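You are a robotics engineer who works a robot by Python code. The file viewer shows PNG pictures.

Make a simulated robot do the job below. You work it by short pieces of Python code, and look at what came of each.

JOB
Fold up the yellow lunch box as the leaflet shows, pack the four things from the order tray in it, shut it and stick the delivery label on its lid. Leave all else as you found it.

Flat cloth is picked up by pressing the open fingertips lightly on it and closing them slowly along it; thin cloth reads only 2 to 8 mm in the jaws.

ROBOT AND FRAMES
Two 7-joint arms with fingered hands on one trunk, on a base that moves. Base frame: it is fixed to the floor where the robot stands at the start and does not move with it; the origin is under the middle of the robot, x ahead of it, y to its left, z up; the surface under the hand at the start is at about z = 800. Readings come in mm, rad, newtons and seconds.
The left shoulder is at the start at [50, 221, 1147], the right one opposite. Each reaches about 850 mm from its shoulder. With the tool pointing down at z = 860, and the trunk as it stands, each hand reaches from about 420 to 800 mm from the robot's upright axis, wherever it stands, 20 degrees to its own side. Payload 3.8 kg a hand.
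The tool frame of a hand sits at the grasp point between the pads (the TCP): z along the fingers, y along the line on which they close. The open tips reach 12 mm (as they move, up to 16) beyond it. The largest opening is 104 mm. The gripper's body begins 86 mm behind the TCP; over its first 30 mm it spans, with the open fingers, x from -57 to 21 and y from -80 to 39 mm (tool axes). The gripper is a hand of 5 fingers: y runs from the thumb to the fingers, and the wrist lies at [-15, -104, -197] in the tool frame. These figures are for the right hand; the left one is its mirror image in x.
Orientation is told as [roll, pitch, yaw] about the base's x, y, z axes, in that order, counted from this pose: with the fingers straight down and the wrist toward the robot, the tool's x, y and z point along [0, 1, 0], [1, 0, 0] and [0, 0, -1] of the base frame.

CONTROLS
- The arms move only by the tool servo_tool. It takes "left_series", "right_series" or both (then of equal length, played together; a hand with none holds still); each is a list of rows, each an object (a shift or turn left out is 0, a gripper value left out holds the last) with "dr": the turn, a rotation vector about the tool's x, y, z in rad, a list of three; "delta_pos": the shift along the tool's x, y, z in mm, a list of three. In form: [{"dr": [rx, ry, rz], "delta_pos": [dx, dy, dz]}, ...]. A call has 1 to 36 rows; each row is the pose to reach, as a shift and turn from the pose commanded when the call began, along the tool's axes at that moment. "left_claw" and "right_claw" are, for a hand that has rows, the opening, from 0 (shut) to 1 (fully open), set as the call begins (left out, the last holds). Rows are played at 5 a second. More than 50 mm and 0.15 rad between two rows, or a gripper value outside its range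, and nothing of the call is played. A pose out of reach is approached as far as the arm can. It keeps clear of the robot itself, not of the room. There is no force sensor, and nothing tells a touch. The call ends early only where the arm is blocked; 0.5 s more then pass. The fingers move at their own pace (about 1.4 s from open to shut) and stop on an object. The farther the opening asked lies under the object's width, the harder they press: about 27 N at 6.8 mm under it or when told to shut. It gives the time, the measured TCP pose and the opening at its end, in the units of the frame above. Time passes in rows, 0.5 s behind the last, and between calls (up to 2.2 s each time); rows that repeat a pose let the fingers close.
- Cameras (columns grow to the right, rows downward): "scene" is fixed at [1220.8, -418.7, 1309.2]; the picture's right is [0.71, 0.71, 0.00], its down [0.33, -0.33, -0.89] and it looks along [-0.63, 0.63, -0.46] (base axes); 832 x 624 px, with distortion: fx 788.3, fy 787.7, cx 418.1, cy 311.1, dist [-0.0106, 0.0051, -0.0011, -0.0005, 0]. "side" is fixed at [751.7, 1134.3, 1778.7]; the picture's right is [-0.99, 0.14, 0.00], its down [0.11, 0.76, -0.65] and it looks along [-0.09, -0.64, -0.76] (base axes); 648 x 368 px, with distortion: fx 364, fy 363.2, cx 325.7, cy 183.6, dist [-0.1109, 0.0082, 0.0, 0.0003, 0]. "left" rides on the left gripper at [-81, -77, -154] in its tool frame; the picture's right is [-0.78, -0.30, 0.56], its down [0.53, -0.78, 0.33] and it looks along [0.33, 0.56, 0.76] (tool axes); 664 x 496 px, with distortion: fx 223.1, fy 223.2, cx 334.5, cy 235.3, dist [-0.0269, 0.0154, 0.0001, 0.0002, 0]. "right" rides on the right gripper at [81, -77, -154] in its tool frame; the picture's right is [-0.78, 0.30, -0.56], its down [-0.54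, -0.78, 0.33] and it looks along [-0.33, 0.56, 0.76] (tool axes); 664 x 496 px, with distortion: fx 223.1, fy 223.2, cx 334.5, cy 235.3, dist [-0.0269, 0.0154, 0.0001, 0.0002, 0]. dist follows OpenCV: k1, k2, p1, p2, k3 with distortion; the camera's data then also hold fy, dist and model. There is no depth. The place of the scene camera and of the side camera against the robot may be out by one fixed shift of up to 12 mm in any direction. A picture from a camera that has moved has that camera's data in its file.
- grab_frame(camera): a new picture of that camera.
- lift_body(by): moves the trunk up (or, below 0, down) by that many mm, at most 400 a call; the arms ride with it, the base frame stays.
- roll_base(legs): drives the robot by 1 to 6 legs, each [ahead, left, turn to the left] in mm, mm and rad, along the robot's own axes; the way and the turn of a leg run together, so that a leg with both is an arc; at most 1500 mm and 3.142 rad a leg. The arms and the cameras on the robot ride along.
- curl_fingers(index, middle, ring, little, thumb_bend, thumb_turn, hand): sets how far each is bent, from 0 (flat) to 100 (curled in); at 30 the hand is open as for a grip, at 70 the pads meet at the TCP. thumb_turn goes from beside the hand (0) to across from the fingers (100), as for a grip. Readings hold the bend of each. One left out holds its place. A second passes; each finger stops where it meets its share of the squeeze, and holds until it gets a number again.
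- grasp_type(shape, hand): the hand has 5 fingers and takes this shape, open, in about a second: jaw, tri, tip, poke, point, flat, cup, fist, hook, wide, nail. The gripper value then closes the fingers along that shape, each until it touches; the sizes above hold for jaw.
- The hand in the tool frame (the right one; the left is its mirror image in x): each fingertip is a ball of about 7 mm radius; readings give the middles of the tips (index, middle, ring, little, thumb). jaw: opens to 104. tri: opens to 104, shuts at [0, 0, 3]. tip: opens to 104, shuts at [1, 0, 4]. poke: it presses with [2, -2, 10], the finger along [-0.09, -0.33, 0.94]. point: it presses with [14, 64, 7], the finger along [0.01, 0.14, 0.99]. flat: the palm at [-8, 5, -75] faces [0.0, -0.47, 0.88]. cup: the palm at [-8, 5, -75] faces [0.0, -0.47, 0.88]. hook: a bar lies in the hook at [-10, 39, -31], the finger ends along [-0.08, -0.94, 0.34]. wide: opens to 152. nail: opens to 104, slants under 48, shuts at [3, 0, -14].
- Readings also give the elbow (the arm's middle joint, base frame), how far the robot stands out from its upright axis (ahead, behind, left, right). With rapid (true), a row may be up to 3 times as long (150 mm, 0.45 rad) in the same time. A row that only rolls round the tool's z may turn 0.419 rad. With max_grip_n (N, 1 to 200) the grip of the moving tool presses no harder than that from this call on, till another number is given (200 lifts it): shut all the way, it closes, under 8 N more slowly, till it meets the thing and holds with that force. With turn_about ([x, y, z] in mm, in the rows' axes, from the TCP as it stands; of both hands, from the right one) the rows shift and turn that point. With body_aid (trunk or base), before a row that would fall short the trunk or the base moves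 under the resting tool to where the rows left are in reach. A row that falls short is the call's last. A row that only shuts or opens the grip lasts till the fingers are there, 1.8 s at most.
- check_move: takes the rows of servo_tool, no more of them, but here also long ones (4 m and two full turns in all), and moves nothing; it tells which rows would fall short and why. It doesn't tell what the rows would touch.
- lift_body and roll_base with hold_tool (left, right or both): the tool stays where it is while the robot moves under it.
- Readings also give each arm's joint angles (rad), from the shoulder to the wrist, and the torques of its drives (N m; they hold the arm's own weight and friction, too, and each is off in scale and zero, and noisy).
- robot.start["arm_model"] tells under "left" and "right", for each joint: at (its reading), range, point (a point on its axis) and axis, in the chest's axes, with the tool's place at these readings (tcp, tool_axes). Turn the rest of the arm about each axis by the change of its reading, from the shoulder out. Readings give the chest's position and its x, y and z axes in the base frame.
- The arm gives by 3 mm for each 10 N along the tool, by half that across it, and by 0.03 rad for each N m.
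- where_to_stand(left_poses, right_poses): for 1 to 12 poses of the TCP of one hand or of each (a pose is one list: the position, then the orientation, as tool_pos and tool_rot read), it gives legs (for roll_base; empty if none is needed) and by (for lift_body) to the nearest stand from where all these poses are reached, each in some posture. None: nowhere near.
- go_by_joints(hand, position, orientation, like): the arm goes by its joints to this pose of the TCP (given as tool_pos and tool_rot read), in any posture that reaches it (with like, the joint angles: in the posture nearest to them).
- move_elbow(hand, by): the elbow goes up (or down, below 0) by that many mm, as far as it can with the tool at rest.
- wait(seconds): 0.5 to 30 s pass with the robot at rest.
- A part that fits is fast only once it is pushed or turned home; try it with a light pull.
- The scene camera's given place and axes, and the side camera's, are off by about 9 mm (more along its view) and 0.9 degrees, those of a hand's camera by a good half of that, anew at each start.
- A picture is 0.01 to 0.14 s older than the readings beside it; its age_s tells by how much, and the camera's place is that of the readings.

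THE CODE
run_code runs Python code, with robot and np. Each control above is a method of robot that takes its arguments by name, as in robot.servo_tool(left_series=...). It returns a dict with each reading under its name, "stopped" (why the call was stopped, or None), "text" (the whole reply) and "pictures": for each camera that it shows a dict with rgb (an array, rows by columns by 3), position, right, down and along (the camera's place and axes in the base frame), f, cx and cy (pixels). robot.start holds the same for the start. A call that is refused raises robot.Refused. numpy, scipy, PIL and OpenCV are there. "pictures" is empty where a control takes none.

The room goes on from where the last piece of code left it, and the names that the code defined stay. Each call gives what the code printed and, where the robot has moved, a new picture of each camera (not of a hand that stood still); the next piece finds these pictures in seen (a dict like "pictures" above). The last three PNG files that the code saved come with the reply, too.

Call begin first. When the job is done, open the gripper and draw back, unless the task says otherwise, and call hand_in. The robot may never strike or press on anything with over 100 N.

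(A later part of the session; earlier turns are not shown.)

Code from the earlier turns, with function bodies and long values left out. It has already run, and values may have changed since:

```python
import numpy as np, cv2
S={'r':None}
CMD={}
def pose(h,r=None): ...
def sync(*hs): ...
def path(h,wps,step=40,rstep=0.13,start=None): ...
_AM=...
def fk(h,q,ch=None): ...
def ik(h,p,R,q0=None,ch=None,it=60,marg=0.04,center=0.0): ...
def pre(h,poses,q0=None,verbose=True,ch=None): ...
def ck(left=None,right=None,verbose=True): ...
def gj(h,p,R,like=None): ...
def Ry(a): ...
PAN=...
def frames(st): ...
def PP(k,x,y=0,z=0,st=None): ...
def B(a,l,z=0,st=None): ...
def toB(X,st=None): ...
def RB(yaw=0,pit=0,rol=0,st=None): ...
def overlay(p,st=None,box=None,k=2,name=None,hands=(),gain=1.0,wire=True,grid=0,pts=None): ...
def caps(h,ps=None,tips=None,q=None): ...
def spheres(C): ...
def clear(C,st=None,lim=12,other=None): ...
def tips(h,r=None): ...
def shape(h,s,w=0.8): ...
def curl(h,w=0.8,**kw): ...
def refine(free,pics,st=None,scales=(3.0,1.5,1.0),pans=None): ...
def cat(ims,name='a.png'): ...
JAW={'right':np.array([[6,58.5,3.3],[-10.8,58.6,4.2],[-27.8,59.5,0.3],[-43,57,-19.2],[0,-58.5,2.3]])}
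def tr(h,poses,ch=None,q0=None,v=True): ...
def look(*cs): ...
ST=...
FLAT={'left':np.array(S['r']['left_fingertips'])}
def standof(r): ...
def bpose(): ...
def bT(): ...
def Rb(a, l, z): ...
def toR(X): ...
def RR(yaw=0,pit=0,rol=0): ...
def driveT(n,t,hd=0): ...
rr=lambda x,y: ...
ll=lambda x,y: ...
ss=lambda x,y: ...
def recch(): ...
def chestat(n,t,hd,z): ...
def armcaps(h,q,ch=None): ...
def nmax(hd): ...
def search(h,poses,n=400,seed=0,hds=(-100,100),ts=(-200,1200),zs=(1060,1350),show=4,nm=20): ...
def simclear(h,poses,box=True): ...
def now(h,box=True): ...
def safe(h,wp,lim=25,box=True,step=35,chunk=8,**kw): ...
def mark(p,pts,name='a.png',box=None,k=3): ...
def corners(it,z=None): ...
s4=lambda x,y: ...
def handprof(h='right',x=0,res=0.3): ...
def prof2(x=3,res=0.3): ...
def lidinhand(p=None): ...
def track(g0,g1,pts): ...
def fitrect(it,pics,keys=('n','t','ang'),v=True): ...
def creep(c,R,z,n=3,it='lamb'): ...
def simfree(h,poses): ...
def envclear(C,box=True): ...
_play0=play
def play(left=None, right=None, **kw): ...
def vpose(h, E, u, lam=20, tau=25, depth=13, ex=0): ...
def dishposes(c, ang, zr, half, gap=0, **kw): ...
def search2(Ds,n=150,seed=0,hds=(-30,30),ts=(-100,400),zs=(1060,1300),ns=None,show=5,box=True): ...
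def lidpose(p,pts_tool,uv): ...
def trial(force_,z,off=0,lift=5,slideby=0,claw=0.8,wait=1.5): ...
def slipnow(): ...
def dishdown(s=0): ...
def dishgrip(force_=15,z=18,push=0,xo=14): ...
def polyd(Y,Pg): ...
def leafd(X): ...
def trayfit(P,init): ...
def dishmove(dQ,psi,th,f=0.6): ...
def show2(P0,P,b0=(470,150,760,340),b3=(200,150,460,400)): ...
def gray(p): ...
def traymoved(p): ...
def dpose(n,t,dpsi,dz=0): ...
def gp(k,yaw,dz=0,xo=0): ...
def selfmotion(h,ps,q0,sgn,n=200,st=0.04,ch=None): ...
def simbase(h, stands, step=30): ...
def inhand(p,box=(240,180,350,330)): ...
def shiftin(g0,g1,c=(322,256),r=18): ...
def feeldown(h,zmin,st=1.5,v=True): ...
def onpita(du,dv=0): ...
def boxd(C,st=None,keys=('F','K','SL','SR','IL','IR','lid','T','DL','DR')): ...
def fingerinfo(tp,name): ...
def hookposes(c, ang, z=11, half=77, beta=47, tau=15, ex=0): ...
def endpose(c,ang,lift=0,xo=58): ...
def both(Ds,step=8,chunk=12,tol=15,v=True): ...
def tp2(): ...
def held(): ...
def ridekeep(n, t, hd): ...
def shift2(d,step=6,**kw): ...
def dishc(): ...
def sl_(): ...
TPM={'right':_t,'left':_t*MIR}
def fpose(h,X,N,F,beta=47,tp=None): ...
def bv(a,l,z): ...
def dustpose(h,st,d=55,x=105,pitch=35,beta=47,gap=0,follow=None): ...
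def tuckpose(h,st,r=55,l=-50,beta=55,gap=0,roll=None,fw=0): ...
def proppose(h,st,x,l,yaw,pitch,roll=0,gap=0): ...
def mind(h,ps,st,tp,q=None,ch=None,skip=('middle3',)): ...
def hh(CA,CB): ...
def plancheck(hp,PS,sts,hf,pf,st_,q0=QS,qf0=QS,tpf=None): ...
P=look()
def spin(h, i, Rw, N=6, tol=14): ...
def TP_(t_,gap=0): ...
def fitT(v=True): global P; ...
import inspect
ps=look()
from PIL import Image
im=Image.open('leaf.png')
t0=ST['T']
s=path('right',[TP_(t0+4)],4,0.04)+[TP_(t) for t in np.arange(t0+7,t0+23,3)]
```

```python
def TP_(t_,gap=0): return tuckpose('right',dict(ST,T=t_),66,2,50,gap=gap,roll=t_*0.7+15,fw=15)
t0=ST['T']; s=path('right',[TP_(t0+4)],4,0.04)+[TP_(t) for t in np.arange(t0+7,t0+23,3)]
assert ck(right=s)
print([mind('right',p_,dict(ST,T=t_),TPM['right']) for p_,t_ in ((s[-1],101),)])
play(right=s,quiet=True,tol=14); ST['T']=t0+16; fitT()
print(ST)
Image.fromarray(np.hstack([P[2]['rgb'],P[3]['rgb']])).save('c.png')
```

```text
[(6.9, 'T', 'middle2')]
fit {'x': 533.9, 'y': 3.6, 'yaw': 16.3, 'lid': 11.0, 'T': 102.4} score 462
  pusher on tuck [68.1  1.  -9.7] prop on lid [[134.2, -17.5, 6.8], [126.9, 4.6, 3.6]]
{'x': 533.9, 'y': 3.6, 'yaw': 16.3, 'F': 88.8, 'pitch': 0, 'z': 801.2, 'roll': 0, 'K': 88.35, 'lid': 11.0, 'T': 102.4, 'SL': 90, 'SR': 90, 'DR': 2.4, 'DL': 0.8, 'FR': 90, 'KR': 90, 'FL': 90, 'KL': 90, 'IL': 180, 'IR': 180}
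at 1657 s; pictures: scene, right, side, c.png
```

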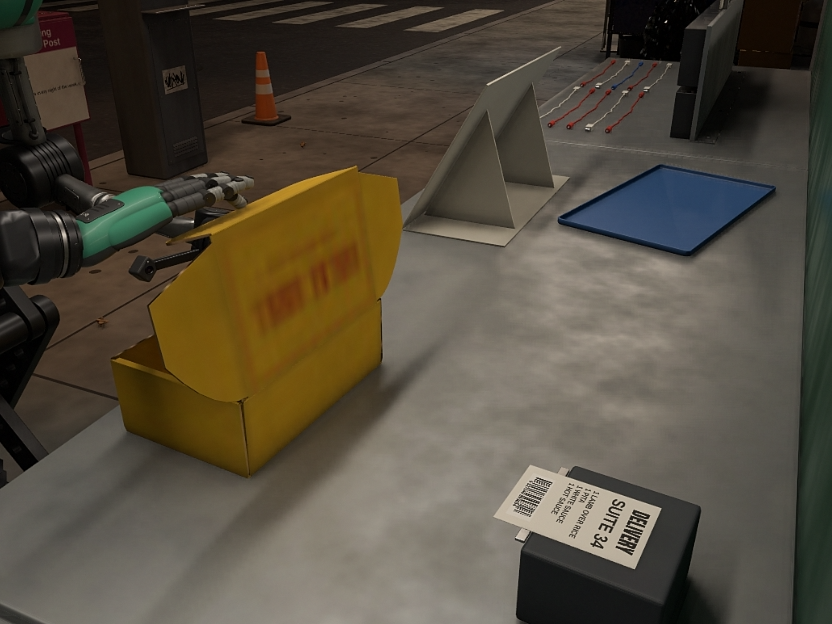

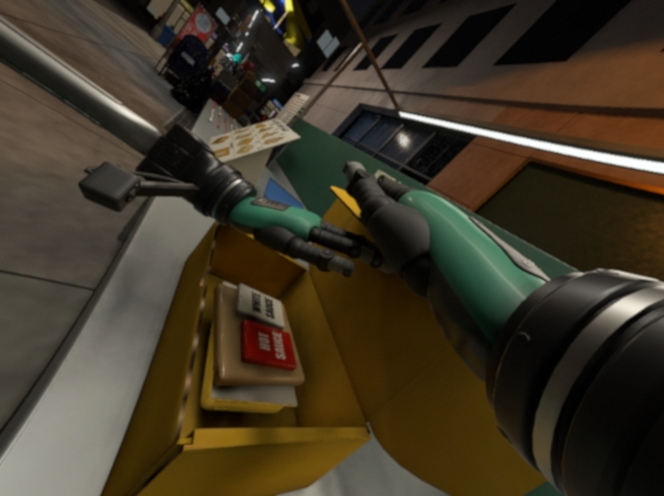

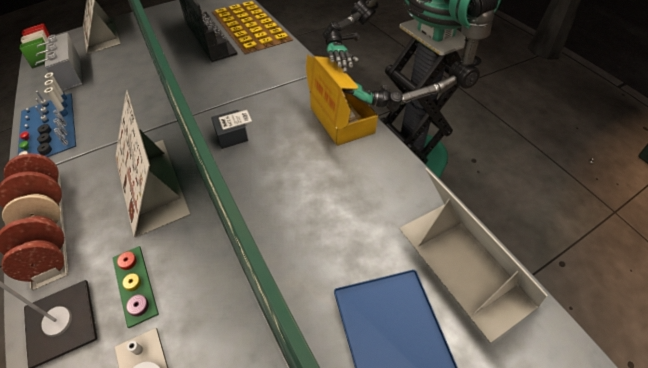

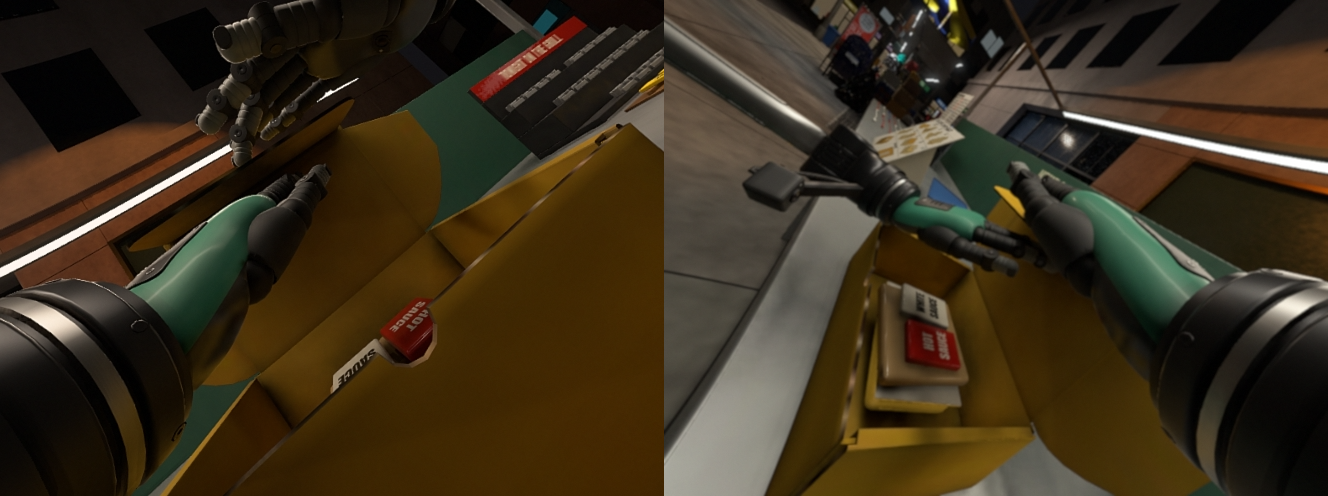

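```python
s=path('right',[TP_(98)],4,0.04)+[TP_(t) for t in np.arange(94,64,-4)]+[TP_(66,g) for g in (6,14,24)]
assert ck(right=s)
play(right=s,quiet=True,tol=14); ST['T']=71; ST['lid']=6; fitT()
print(ST)
Image.fromarray(np.hstack([P[2]['rgb'],P[3]['rgb']])).save('c.png')
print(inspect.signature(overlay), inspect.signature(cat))
```

```text
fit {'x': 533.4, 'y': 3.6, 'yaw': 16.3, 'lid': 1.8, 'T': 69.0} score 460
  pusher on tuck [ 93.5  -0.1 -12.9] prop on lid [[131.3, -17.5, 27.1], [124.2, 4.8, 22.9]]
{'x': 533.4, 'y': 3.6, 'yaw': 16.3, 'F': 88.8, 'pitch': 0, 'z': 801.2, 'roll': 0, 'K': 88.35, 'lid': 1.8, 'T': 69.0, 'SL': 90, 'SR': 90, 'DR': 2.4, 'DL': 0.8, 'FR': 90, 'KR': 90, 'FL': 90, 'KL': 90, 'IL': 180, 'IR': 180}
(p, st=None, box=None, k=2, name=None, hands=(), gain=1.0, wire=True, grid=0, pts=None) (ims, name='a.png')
at 1660 s; pictures: scene, right, side, c.png
```

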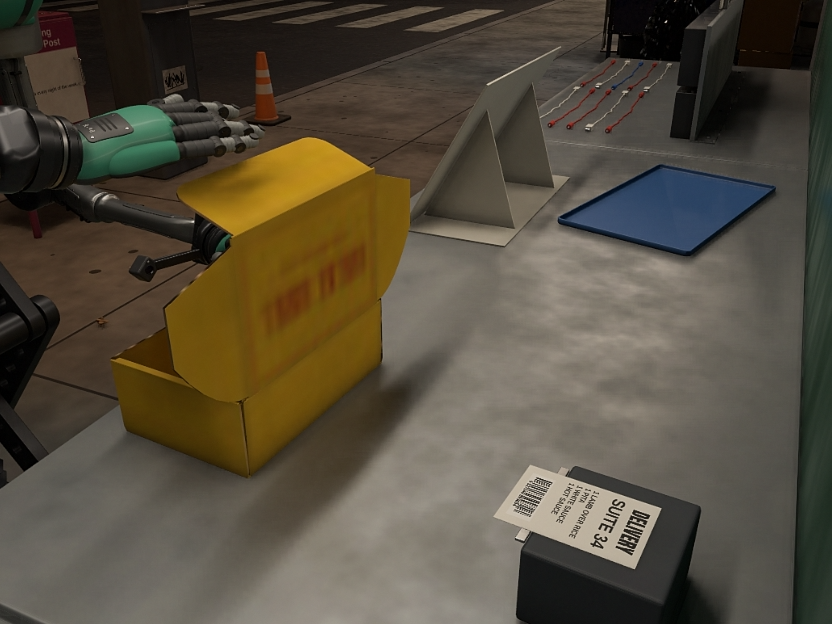

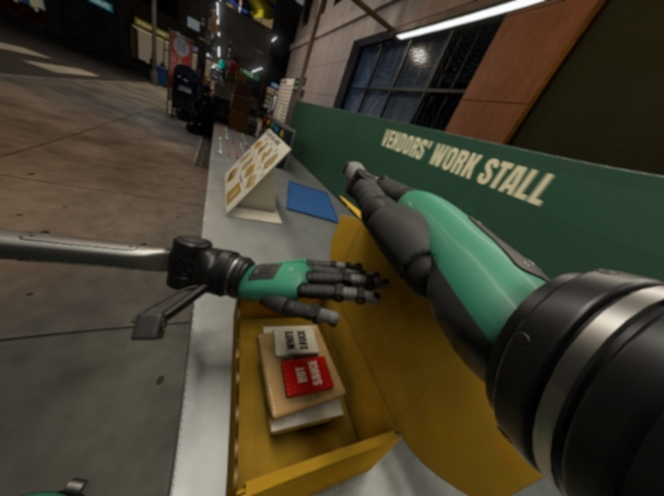

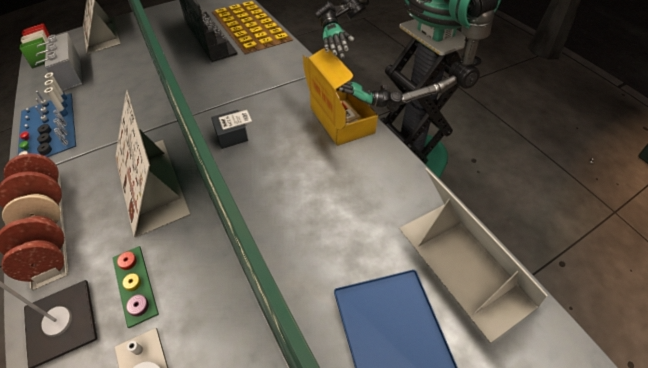

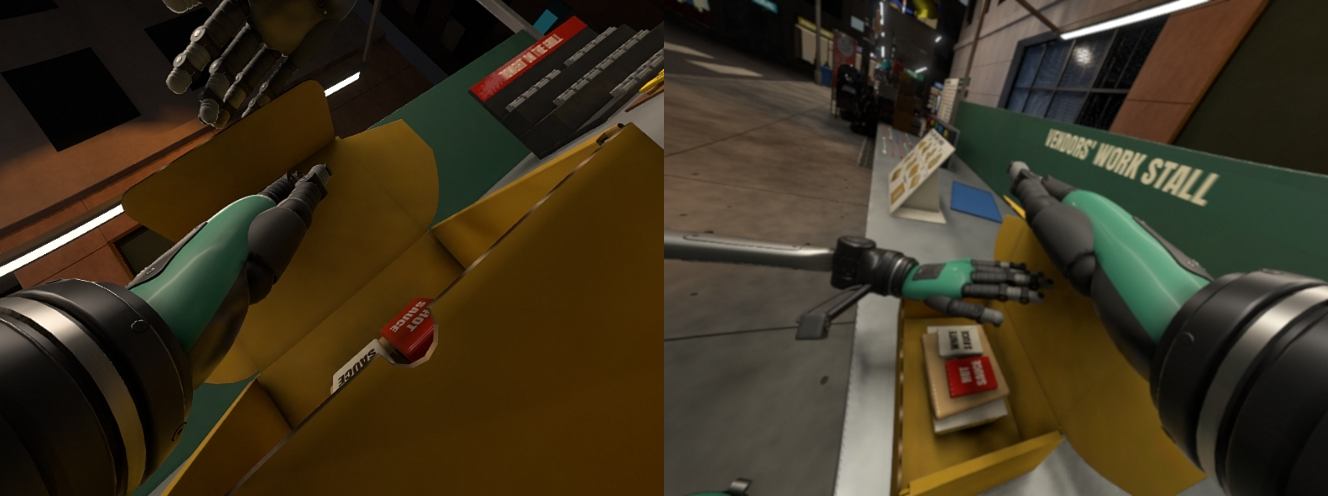

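```python
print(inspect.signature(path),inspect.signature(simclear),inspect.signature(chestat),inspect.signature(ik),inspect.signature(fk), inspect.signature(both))
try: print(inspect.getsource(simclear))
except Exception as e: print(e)
print(S['r']['left_joint angles'],S['r']['right_joint angles'],bT())
def DP_(h,D,gap=0,d=62,x=100,pitch=32,st=None):
    k='DR' if h=='right' else 'DL'
    return dustpose(h,dict(st or ST,**{k:D}),d,x,pitch,47,gap,0.55*D+25)
for pitch in (15,25,32,40):
    ps_=[DP_('right',D,pitch=pitch) for D in range(0,100,12)]
    W,M_,Q=tr('right',ps_,None,S['r']['right_joint angles'])
    print(pitch,[mind('right',p_,dict(ST,DR=D),TPM['right'],q) for p_,D,q in zip(ps_,range(0,100,12),Q)][::2], envclear(armcaps('right',Q[0])+caps('right',ps_[0],TPM['right']),False),envclear(armcaps('right',Q[-1])+caps('right',ps_[-1],TPM['right']),False))
for x,l,yaw,pitch in ((85,-70,32,0),(100,-70,32,0),(100,-70,32,-10),(100,-75,40,-10)):
    pp=proppose('left',ST,x,l,yaw,pitch)
    W,M_,Q=tr('left',[pp],None,S['r']['left_joint angles'])
    C=caps('left',pp,FLAT['left'])+armcaps('left',Q[0])
    print(x,l,yaw,pitch,boxd(C,dict(ST,DR=95),('F','SL','T','DR','DL','lid')),envclear(C,False))
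```

```text
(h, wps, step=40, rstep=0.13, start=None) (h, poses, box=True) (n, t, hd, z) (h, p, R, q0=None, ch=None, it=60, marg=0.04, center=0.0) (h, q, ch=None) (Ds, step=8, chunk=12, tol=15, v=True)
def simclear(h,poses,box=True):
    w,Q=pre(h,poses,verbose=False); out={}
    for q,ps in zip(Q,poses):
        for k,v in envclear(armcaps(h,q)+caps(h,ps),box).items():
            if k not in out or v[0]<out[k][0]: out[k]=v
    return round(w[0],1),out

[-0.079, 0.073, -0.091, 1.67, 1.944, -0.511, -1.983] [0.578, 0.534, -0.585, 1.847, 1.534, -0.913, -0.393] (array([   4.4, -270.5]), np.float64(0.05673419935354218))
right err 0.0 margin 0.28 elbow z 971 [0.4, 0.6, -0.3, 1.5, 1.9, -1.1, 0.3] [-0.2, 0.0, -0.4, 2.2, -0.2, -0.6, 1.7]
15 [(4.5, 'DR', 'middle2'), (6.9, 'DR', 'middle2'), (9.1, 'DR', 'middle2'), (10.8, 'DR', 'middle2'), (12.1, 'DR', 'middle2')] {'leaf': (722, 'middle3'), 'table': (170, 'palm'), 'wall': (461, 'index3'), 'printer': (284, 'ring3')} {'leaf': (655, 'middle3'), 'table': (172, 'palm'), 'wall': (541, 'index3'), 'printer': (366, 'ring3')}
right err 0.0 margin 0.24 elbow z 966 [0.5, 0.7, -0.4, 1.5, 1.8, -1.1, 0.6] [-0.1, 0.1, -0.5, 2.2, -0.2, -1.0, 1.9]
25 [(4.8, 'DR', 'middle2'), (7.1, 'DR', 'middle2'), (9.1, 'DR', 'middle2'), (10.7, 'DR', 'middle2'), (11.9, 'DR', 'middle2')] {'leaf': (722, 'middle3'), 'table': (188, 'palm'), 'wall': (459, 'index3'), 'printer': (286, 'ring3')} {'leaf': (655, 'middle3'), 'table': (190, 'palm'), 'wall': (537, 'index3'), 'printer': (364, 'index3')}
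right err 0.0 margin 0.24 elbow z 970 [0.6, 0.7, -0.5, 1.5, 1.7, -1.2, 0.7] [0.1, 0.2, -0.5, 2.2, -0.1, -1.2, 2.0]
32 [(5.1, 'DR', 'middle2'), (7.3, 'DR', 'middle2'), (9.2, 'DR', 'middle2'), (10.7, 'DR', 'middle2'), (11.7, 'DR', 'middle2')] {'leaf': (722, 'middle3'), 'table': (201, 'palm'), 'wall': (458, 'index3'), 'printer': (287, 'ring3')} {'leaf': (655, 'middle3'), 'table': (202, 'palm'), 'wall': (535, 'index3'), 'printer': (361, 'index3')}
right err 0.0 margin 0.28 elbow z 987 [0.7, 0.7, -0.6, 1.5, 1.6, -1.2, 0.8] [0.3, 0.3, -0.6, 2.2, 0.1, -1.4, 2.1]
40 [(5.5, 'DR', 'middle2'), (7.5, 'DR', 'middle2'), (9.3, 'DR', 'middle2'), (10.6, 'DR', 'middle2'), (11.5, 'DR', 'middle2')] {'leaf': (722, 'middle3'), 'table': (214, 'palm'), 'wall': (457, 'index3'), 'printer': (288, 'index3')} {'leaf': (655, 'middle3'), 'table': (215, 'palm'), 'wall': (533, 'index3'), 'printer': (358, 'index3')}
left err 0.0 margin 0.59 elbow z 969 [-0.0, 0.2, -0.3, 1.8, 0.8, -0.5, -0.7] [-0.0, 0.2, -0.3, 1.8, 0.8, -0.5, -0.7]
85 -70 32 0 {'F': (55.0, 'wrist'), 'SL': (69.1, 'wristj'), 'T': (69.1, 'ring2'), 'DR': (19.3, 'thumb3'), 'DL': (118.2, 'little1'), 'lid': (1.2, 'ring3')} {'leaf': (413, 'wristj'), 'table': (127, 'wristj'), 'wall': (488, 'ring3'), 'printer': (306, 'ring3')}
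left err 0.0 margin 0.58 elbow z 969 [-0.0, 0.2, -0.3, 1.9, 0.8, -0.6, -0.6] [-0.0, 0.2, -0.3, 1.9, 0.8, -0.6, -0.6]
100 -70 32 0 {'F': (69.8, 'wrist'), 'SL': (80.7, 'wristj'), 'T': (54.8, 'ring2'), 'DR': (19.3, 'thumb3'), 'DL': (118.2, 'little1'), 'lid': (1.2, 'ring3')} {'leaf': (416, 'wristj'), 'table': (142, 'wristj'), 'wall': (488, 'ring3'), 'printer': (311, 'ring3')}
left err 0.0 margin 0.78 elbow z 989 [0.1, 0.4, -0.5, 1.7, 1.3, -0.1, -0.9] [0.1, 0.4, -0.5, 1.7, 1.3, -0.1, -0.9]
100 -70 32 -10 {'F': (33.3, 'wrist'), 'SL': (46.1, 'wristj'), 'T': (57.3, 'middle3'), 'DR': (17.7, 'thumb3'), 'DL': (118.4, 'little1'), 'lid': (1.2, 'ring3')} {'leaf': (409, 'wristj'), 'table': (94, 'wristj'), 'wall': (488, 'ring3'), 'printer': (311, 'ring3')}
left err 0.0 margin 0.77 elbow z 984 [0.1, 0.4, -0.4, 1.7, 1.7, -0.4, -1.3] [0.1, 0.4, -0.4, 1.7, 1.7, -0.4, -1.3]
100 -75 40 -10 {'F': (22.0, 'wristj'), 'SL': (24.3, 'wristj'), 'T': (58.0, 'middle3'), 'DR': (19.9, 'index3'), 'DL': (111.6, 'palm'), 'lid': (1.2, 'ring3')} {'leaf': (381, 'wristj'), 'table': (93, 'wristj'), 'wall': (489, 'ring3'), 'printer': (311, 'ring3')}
at 1660 s; pictures: none, as the robot has not moved
```

```python
def pathclear(h,s,tp,st=None,q0=None):
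    w,Q=pre(h,s,q0=q0,verbose=False)
    m=min(min((round(v[0],1),k,v[1],i) for k,v in boxd(caps(h,p_,tp)+armcaps(h,q),st or ST).items()) for i,(p_,q) in enumerate(zip(s,Q)))
    e={}
    for p_,q in zip(s,Q):
        for k,v in envclear(caps(h,p_,tp)+armcaps(h,q),False).items():
            if k not in e or v[0]<e[k][0]: e[k]=v
    print(h,'ik',np.round(w,2).tolist(),'box',m,e)
    return m[0]
sync('right'); sync('left')
p0,R0=CMD['right']
pd,Rd=DP_('right',2,gap=30)
sR=path('right',[(p0+bv(0,-20,15),R0),(p0+bv(30,-230,15),R0),(pd+bv(0,-110,20),Rd),(pd,Rd)],30,0.1)
m=pathclear('right',sR,TPM['right'])
pl,Rl=proppose('left',ST,95,-70,32,0,gap=12)
p1,R1=CMD['left']
sL=path('left',[(pl,Rl)],20,0.08)
m2=pathclear('left',sL,FLAT['left'])
print(len(sR),len(sL),ck(right=sR),ck(left=sL))
```

```text
right ik [0.0, 0.0, 24.0] box (25.6, 'T', 'middle3', 2) {'leaf': (560, 'index3'), 'table': (201, 'palm'), 'wall': (430, 'index3'), 'printer': (262, 'ring3')}
left ik [0.0, 0.0, 0.0] box (13.2, 'lid', 'ring3', 4) {'leaf': (377, 'wristj'), 'table': (79, 'wristj'), 'wall': (499, 'ring3'), 'printer': (321, 'ring3')}
28 6 True True
at 1660 s; pictures: scene, side
```

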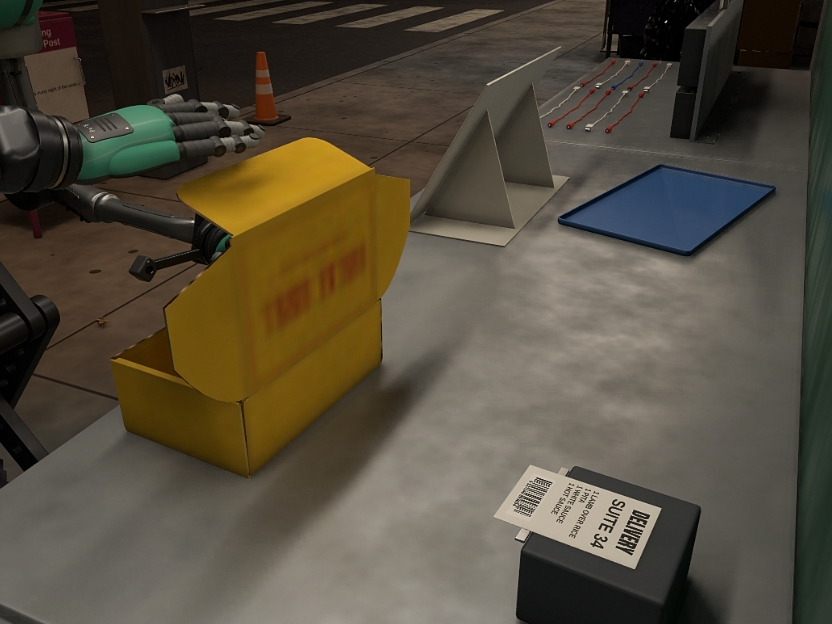

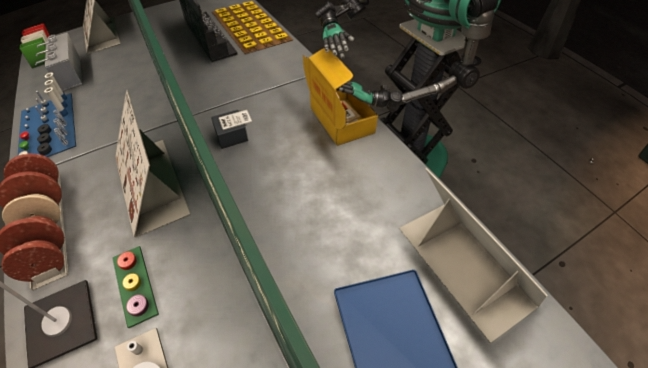

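```python
play(right=sR,quiet=True)
play(left=sL,quiet=True)
shape('left','flat')
print((tips('left')-pose('left')[0])@pose('left')[1])
def fitD(free=('x','y','yaw','lid','DR'),pics=(0,1,2,3),sc=(3,1.5,1.0)):
    global P
    P=look(); refine(list(free),[P[i] for i in pics],scales=sc)
    M=frames(ST)
    for h,k in (('right','DR'),('left','DL')):
        tt=tips(h)
        print(' ',h,'mid on',k,((tt[1]-M[k][:3,3])@M[k][:3,:3]).round(1),'on lid',((tt[1:3]-M['lid'][:3,3])@M['lid'][:3,:3]).round(1).tolist())
fitD(('x','y','yaw','lid','T','DR','DL'))
now('left');now('right')
overlay(P[0],ST,(60,100,480,500),2,'a.png',hands=('left','right'))
Image.fromarray(np.hstack([P[2]['rgb'],P[3]['rgb']])).save('c.png')
```

```text
right at [ 645.1 -165.4 1028.3] err [ 0.9  0.4 -0.3] rot [ 81.  -42.6   0.8] gap 39.3 t 1666.5
(CMD kept)
Traceback (most recent call last):
  File "code264", line 2, in <module>
    play(right=sR,quiet=True)
    ~~~~^^^^^^^^^^^^^^^^^^^^^
  File "code162", line 5, in play
    try: return _play0(left=left,right=right,**kw)
                ~~~~~~^^^^^^^^^^^^^^^^^^^^^^^^^^^^
Short: fell short / stopped; CMD resynced
at 1666 s; pictures: scene, right, side
```

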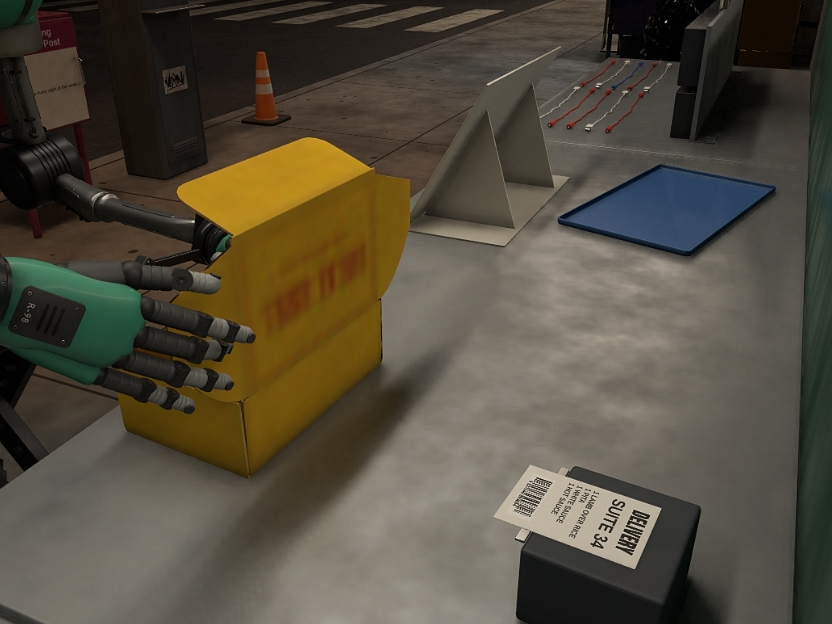

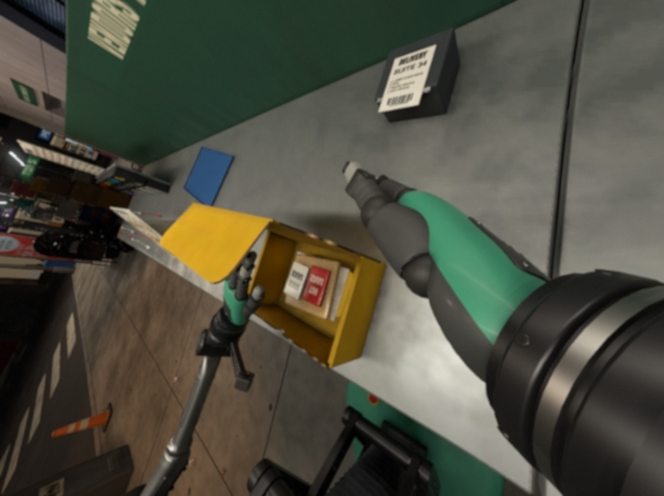

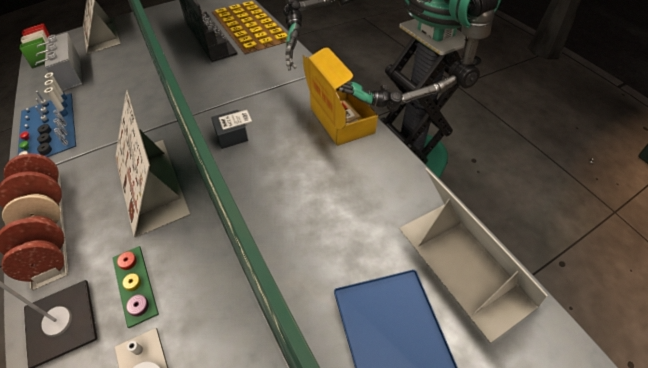

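```python
print(S['r']['text'][:1500])
from scipy.spatial.transform import Rotation as Rot
print(np.degrees(Rot.from_matrix(CMD['right'][1].T@pose('right')[1]).as_rotvec()).round(1), CMD['right'][0]-pose('right')[0])
print(_AM['right']['rng'])
```

```text
t: 1666.5
left_tool_pos: [559.5, 11.9, 917.6]
left_tool_rot: [0.246, -1.034, -0.412]
left_finger_gap: 0.1
left_shape: flat
left_bend: [0.0, 0.0, 1.0, 2.0, 70.0, 0.0]
left_fingertips: [[-12.2, 96.3, -26.1], [11.4, 105.7, -18.5], [32.6, 95.3, -20.3], [55.0, 73.5, -34.0], [-41.0, 57.1, -46.9]]
left_joint angles: [-0.079, 0.072, -0.089, 1.665, 1.946, -0.515, -1.99]
left_joint torques: [7.77, -0.74, 1.5, 6.48, 0.65, -0.34, 0.01]
left_elbow: [26.1, -22.3, 968.3]
right_tool_pos: [645.1, -165.4, 1028.3]
right_tool_rot: [1.185, 0.422, 0.574]
right_finger_gap: 39.3
right_shape: fingers
right_bend: [5.0, 20.0, 5.0, 0.0, 73.0, 6.0]
right_fingertips: [[10.5, 90.3, -18.8], [-11.6, 75.3, -0.3], [-32.1, 92.1, -18.4], [-55.6, 77.6, -38.8], [41.2, 55.6, -46.5]]
right_joint angles: [0.73, 0.703, -0.59, 1.405, 1.751, -1.129, 0.644]
right_joint torques: [14.19, 4.58, 7.58, 4.33, 0.85, 0.57, -0.23]
right_elbow: [421.2, -554.3, 1098.1]
right joints allow a turn about the tool's z of: [1.745, -1.396]
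trunk travel left (down, up): [-331.0, 125.0]
robot x, y, heading: [101.9, -250.6, 0.371]
stands out: [640.0, 358.0, 333.0, 474.0]
chest position: [83.9, -258.1, 1261.8]
chest axes: [[0.931, 0.3625, -0.0419], [-0.3629, 0.9318, 0.0001], [0.0391, 0.0151, 0.9991]]
[-12.6  40.8 -81. ] [-0.9 -0.4  0.3]
[[-1.2  3. ]
 [-0.4  2.6]
 [-2.6  2.6]
 [ 0.   2.5]
 [-2.9  2.9]
 [-2.   2. ]
 [-3.   3. ]]
at 1666 s; pictures: none, as the robot has not moved
```

```python
import types
def used(names):
    for n,f in list(globals().items()):
        if isinstance(f,types.FunctionType):
            def co(c):
                s=set(c.co_names)
                for k in c.co_consts:
                    if isinstance(k,types.CodeType): s|=co(k)
                return s
            u=co(f.__code__)&set(names)
            if u: print(n,u)
used(['R0','p0','R1','p1','pd','Rd','pl','Rl','m','m2','W','Q','M_','sR','sL','pp','C','ps','ps_','ims','im','t0','s','f','x','l','yaw','pitch','Rot','t'])
```

```text
rpy2R {'R0', 'Rot'}
R2rpy {'R0', 'Rot'}
interp {'Rot'}
torows {'Rot'}
RB {'R0'}
fitst {'x'}
RT {'R0'}
f {'Rot'}
findview {'Rot'}
plan {'Rot'}
RR {'R0'}
fitrect {'s'}
_play0 {'Rot'}
at 1666 s; pictures: none, as the robot has not moved
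```

```python
R0=np.array([[0,1,0],[1,0,0],[0,0,-1.]])
print(np.degrees(Rot.from_matrix(Rd.T@pose('right')[1]).as_rotvec()).round(1), np.degrees(Rot.from_matrix(R1.T@pose('left')[1]).as_rotvec()).round(1), np.degrees(Rot.from_matrix(R1.T@CMD['left'][1]).as_rotvec()).round(1))
sync('left'); CMD['right']=(pd,Rd)
pl,Rl=proppose('left',ST,95,-70,32,0,gap=12)
sL=path('left',[(pl,Rl)],20,0.08)
assert pathclear('left',sL,FLAT['left'])>10 and ck(left=sL)
play(left=sL,quiet=True)
shape('left','flat')
print(((tips('left')-pose('left')[0])@pose('left')[1]).round(1))
def fitD(free=('x','y','yaw','lid','DR'),pics=(0,1,2,3),sc=(3,1.5,1.0)):
    global P
    P=look(); refine(list(free),[P[i] for i in pics],scales=sc)
    M=frames(ST)
    for h,k in (('right','DR'),('left','DL')):
        tt=tips(h)
        print(' ',h,'mid on',k,((tt[1]-M[k][:3,3])@M[k][:3,:3]).round(1),'on lid',((tt[1:3]-M['lid'][:3,3])@M['lid'][:3,:3]).round(1).tolist())
fitD(('x','y','yaw','lid','T','DR','DL'))
now('left');now('right')
cat([overlay(P[2],ST,None,1,hands=('left','right')),overlay(P[3],ST,None,1,hands=('left','right'))],'c.png')
```

```text
[ 0.1  0.2 -0.1] [0. 0. 0.] [0. 0. 0.]
left ik [0.0, 0.0, 0.0] box (13.2, 'lid', 'ring3', 4) {'leaf': (377, 'wristj'), 'table': (79, 'wristj'), 'wall': (499, 'ring3'), 'printer': (321, 'ring3')}
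[[-12.2  96.3 -26.1]
 [ 11.4 105.7 -18.5]
 [ 32.6  95.3 -20.3]
 [ 55.   73.5 -34. ]
 [-41.   57.1 -46.9]]
fit {'x': 530.9, 'y': 2.6, 'yaw': 16.8, 'lid': 1.2, 'T': 68.2, 'DR': 6.4, 'DL': -2.0} score 655
  right mid on DR [ 59.5 100.2 -43.3] on lid [[100.2, -180.5, -36.4], [82.3, -201.1, -53.2]]
  left mid on DL [-187.7  -94.1   17.9] on lid [[94.1, -70.5, 24.5], [89.3, -47.6, 20.9]]
left T [ 488.3 -229.7  903.5] elbow [ 151.2  157.7 1094.7] {'leaf': (357, 'elbow'), 'table': (137, 'wristj'), 'wall': (502, 'ring3'), 'printer': (321, 'ring3'), 'box': (14, 'ring3')}
right T [ 541.8 -387.6 1028.2] elbow [ 193.3 -667.3 1095.8] {'leaf': (727, 'middle3'), 'table': (200, 'palm'), 'wall': (429, 'index3'), 'printer': (260, 'ring3'), 'box': (36, 'middle3')}
Traceback (most recent call last):
  File "code267", line 20, in <module>
    cat([overlay(P[2],ST,None,1,hands=('left','right')),overlay(P[3],ST,None,1,hands=('left','right'))],'c.png')
         ~~~~~~~^^^^^^^^^^^^^^^^^^^^^^^^^^^^^^^^^^^^^^^
ValueError: not enough values to unpack (expected 4, got 1)
at 1670 s; pictures: scene, left, side
```

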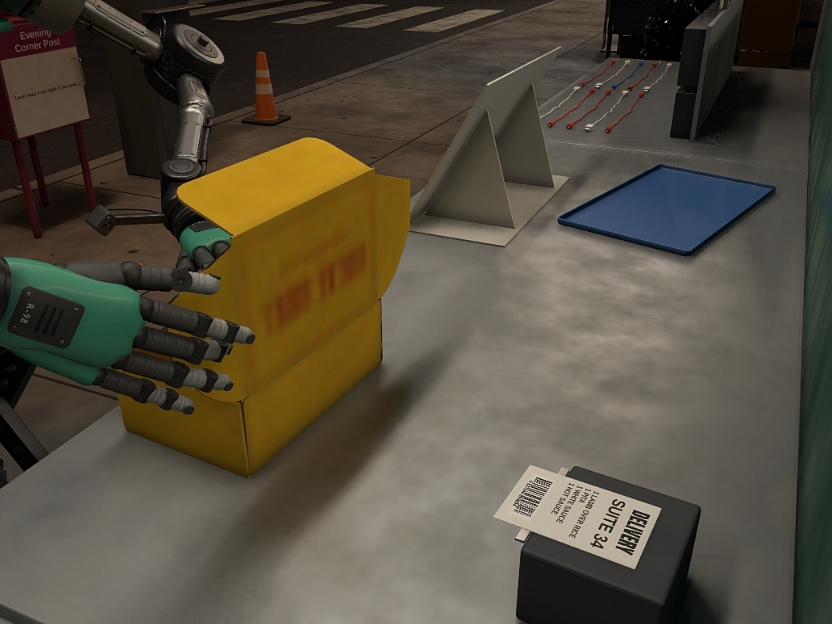

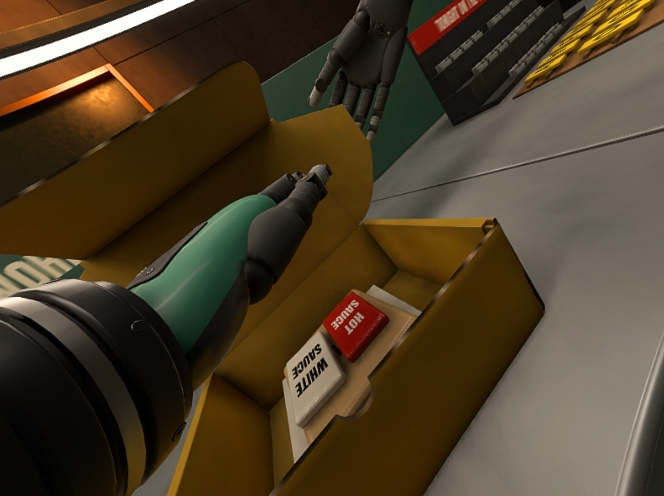

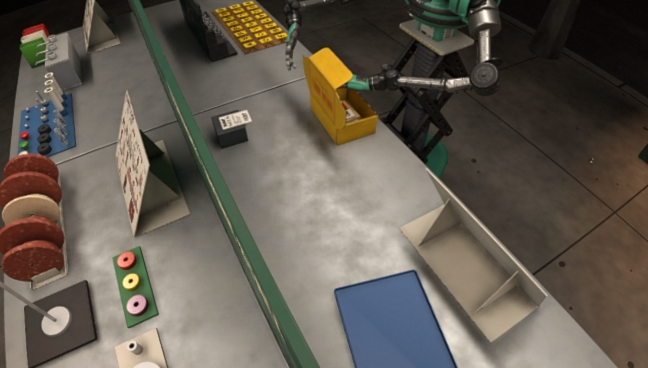

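```python
for x,l,yaw,pitch,roll in ((95,-92,25,0,0),(95,-98,25,0,45),(95,-98,25,0,-45),(95,-100,28,0,70),(95,-100,28,0,-70),(95,-100,28,0,-90)):
    pp=proppose('left',ST,x,l,yaw,pitch,roll)
    W,M_,Q=tr('left',[pp],None,S['r']['left_joint angles'])
    C=caps('left',pp,FLAT['left'])+armcaps('left',Q[0])
    Ml=frames(ST)['lid']; tt=((pp[0]+FLAT['left']@pp[1].T)-Ml[:3,3])@Ml[:3,:3]
    print(x,l,yaw,pitch,roll,boxd(C,dict(ST,DR=95),('F','SL','T','DR','DL','lid')),tt.round(0).tolist())
```

```text
left err 0.1 margin 0.27 elbow z 1091 [0.8, 0.8, -1.4, 1.9, 2.6, 0.6, -1.6] [0.8, 0.8, -1.4, 1.9, 2.6, 0.6, -1.6]
95 -92 25 0 0 {'F': (66.6, 'wrist'), 'SL': (107.7, 'wristj'), 'T': (59.9, 'ring2'), 'DR': (-1.5, 'index3'), 'DL': (145.3, 'little2'), 'lid': (1.2, 'ring3')} [[93.0, -108.0, 28.0], [95.0, -92.0, 9.0], [94.0, -67.0, 8.0], [92.0, -37.0, 22.0], [87.0, -115.0, 82.0]]
left err 0.1 margin 0.40 elbow z 1067 [0.6, 0.7, -1.3, 1.9, 2.5, 0.4, -0.8] [0.6, 0.7, -1.3, 1.9, 2.5, 0.4, -0.8]
95 -98 25 0 45 {'F': (61.5, 'wrist'), 'SL': (98.9, 'wristj'), 'T': (52.5, 'index3'), 'DR': (-5.7, 'thumb3'), 'DL': (160.3, 'little1'), 'lid': (1.2, 'middle3')} [[110.0, -110.0, 26.0], [95.0, -98.0, 8.0], [78.0, -80.0, 11.0], [61.0, -56.0, 28.0], [126.0, -112.0, 77.0]]
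left err 0.1 margin 0.36 elbow z 1099 [0.9, 0.7, -1.5, 1.9, 2.5, 0.9, -2.2] [0.9, 0.7, -1.5, 1.9, 2.5, 0.9, -2.2]
95 -98 25 0 -45 {'F': (58.9, 'thumb1'), 'SL': (119.5, 'wristj'), 'T': (39.4, 'little3'), 'DR': (0.5, 'index3'), 'DL': (162.6, 'little2'), 'lid': (1.2, 'middle3')} [[77.0, -107.0, 24.0], [95.0, -98.0, 8.0], [110.0, -79.0, 11.0], [124.0, -52.0, 27.0], [53.0, -103.0, 72.0]]
left err 0.0 margin 0.56 elbow z 1037 [0.4, 0.7, -1.0, 1.8, 2.3, 0.1, -0.4] [0.4, 0.7, -1.0, 1.8, 2.3, 0.1, -0.4]
95 -100 28 0 70 {'F': (57.1, 'wrist'), 'SL': (83.3, 'wristj'), 'T': (39.2, 'thumb3'), 'DR': (3.5, 'index3'), 'DL': (166.7, 'palm'), 'lid': (1.2, 'middle3')} [[116.0, -104.0, 23.0], [95.0, -100.0, 8.0], [73.0, -89.0, 14.0], [52.0, -73.0, 34.0], [141.0, -95.0, 70.0]]
left err 0.1 margin 0.48 elbow z 1114 [1.0, 0.7, -1.7, 1.9, 2.4, 1.0, -2.5] [1.0, 0.7, -1.7, 1.9, 2.4, 1.0, -2.5]
95 -100 28 0 -70 {'F': (38.9, 'cam'), 'SL': (110.7, 'wristj'), 'T': (30.5, 'little3'), 'DR': (7.6, 'index3'), 'DL': (173.6, 'thumb1'), 'lid': (1.2, 'middle3')} [[72.0, -100.0, 21.0], [95.0, -100.0, 8.0], [116.0, -88.0, 14.0], [135.0, -67.0, 32.0], [43.0, -83.0, 63.0]]
left err 0.1 margin 0.30 elbow z 1124 [1.0, 0.7, -1.8, 1.9, 2.3, 1.1, -2.7] [1.0, 0.7, -1.8, 1.9, 2.3, 1.1, -2.7]
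95 -100 28 0 -90 {'F': (23.9, 'cam'), 'SL': (100.9, 'cam'), 'T': (29.6, 'little3'), 'DR': (8.5, 'middle3'), 'DL': (158.1, 'thumb1'), 'lid': (1.2, 'middle3')} [[72.0, -93.0, 17.0], [95.0, -100.0, 8.0], [118.0, -94.0, 17.0], [139.0, -80.0, 39.0], [43.0, -67.0, 54.0]]
at 1670 s; pictures: none, as the robot has not moved
```

```python
ST.update(DR=4,DL=0.5,x=532)
sL=path('left',[proppose('left',ST,97,-98,28,0,70,gap=14),proppose('left',ST,97,-98,28,0,70,gap=1.5)],12,0.09)
assert pathclear('left',sL,FLAT['left'])>1.5 and ck(left=sL)
play(left=sL,quiet=True)
def DP_(h,D,gap=0,d=66,x=98,pitch=32,st=None):
    k='DR' if h=='right' else 'DL'
    return dustpose(h,dict(st or ST,**{k:D}),d,x,pitch,47,gap,0.55*D+25)
s=path('right',[DP_('right',4,6)],8,0.05)+[DP_('right',4,3)]+[DP_('right',D) for D in np.arange(4,29,3)]
assert ck(right=s)
play(right=s,quiet=True,tol=14); ST['DR']=24
fitD(pics=(0,1,2))
Image.fromarray(np.hstack([P[2]['rgb'],P[3]['rgb']])).save('c.png')
```

```text
left ik [0.02, 0.0, 0.0] box (2.7, 'lid', 'middle3', 15) {'leaf': (346, 'elbow'), 'table': (125, 'wristj'), 'wall': (494, 'middle3'), 'printer': (313, 'ring3')}
fit {'x': 532.5, 'y': 2.6, 'yaw': 16.8, 'lid': 4.2, 'DR': 22.8} score 433
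  right mid on DR [ 63.  100.6  -8.6] on lid [[100.6, -177.9, 16.5], [81.9, -202.7, 8.4]]
  left mid on DL [-215.3  -97.1   10.5] on lid [[97.1, -98.9, 8.6], [76.1, -90.8, 15.2]]
at 1677 s; pictures: scene, right, left, side, c.png
```

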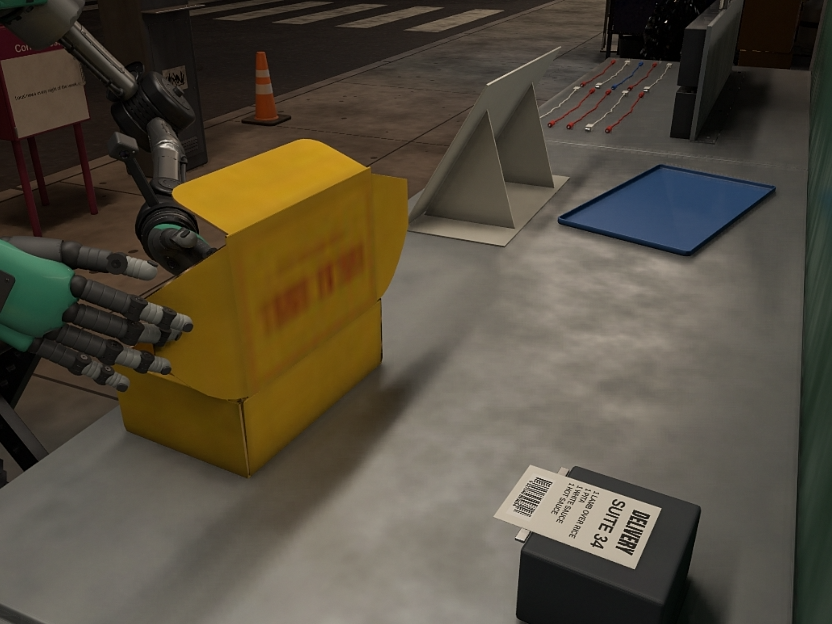

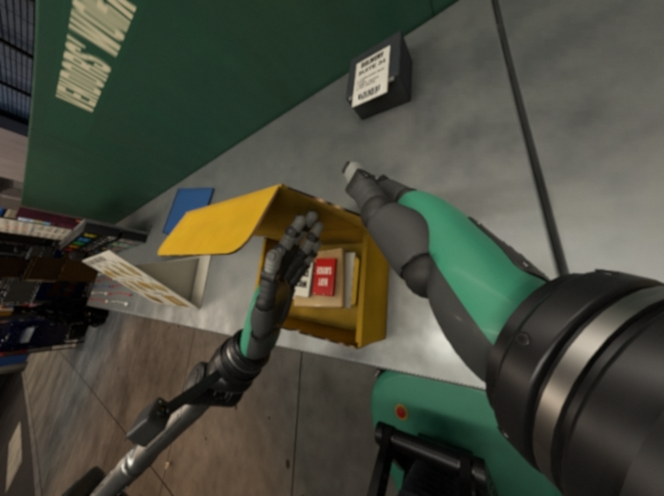

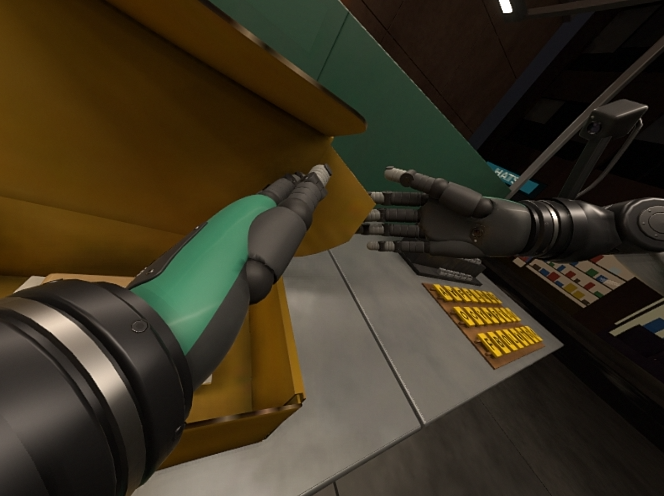

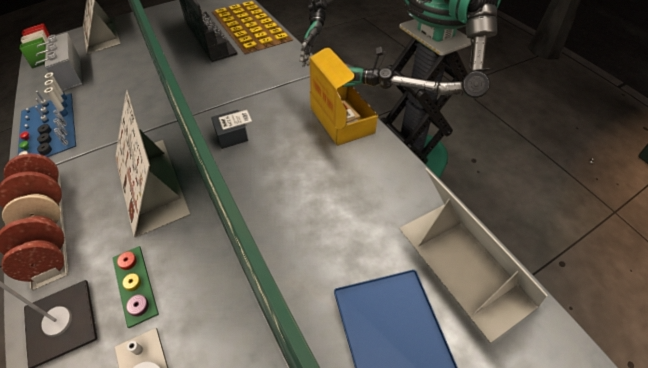

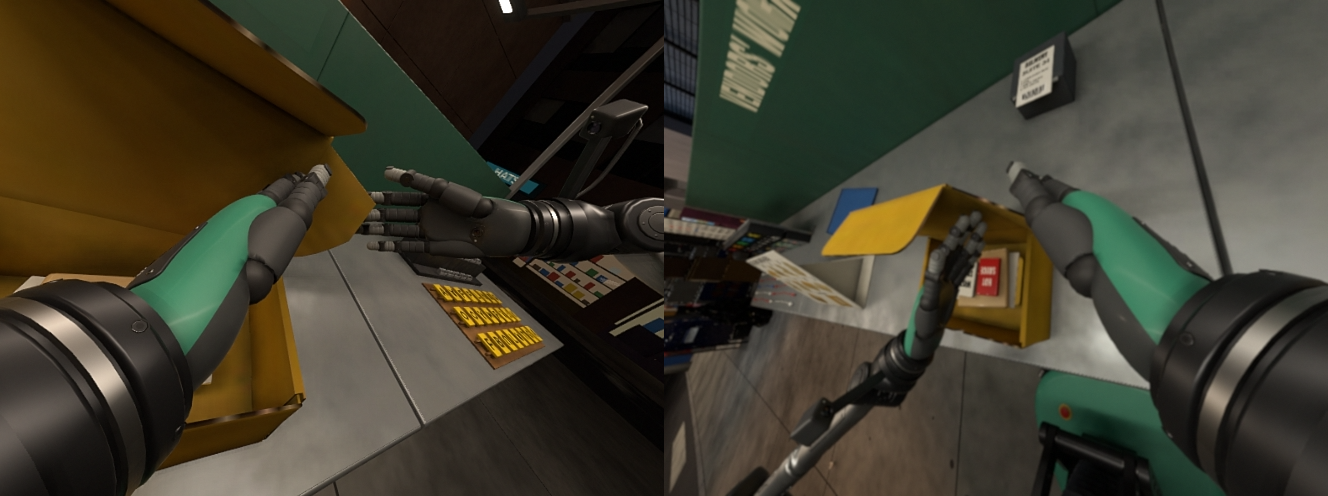

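```python
def dstep(h,dd=21,pics=(0,1,2),extra=()):
    k='DR' if h=='right' else 'DL'; d0=ST[k]; b0=dict(ST)
    s=path(h,[DP_(h,d0+4)],4,0.04)+[DP_(h,D) for D in np.arange(d0+7,d0+dd+2.1,3)]
    assert ck(**{h:s})
    play(**{h:s},quiet=True,tol=14); ST[k]=d0+dd-2
    fitD(('x','y','yaw','lid',k)+tuple(extra),pics=pics)
    return np.hypot(ST['x']-b0['x'],ST['y']-b0['y'])<5 and abs(ST['yaw']-b0['yaw'])<2.5
if dstep('right'): dstep('right')
Image.fromarray(np.hstack([P[2]['rgb'],P[3]['rgb']])).save('c.png')
```

```text
fit {'x': 532.0, 'y': 2.6, 'yaw': 16.8, 'lid': 3.4, 'DR': 46.6} score 450
  right mid on DR [ 65.8  99.2 -10.2] on lid [[99.2, -169.1, 40.8], [80.3, -195.6, 35.2]]
  left mid on DL [-214.   -97.6   10.7] on lid [[97.6, -97.6, 8.8], [75.6, -90.5, 16.9]]
fit {'x': 531.5, 'y': 3.1, 'yaw': 16.6, 'lid': 1.0, 'DR': 65.6} score 470
  right mid on DR [65.2 97.9 -7.8] on lid [[97.9, -150.5, 56.2], [77.3, -175.0, 60.4]]
  left mid on DL [-219.6  -94.7   16.1] on lid [[94.7, -103.2, 14.2], [73.8, -92.8, 18.5]]
at 1681 s; pictures: scene, right, side, c.png
```

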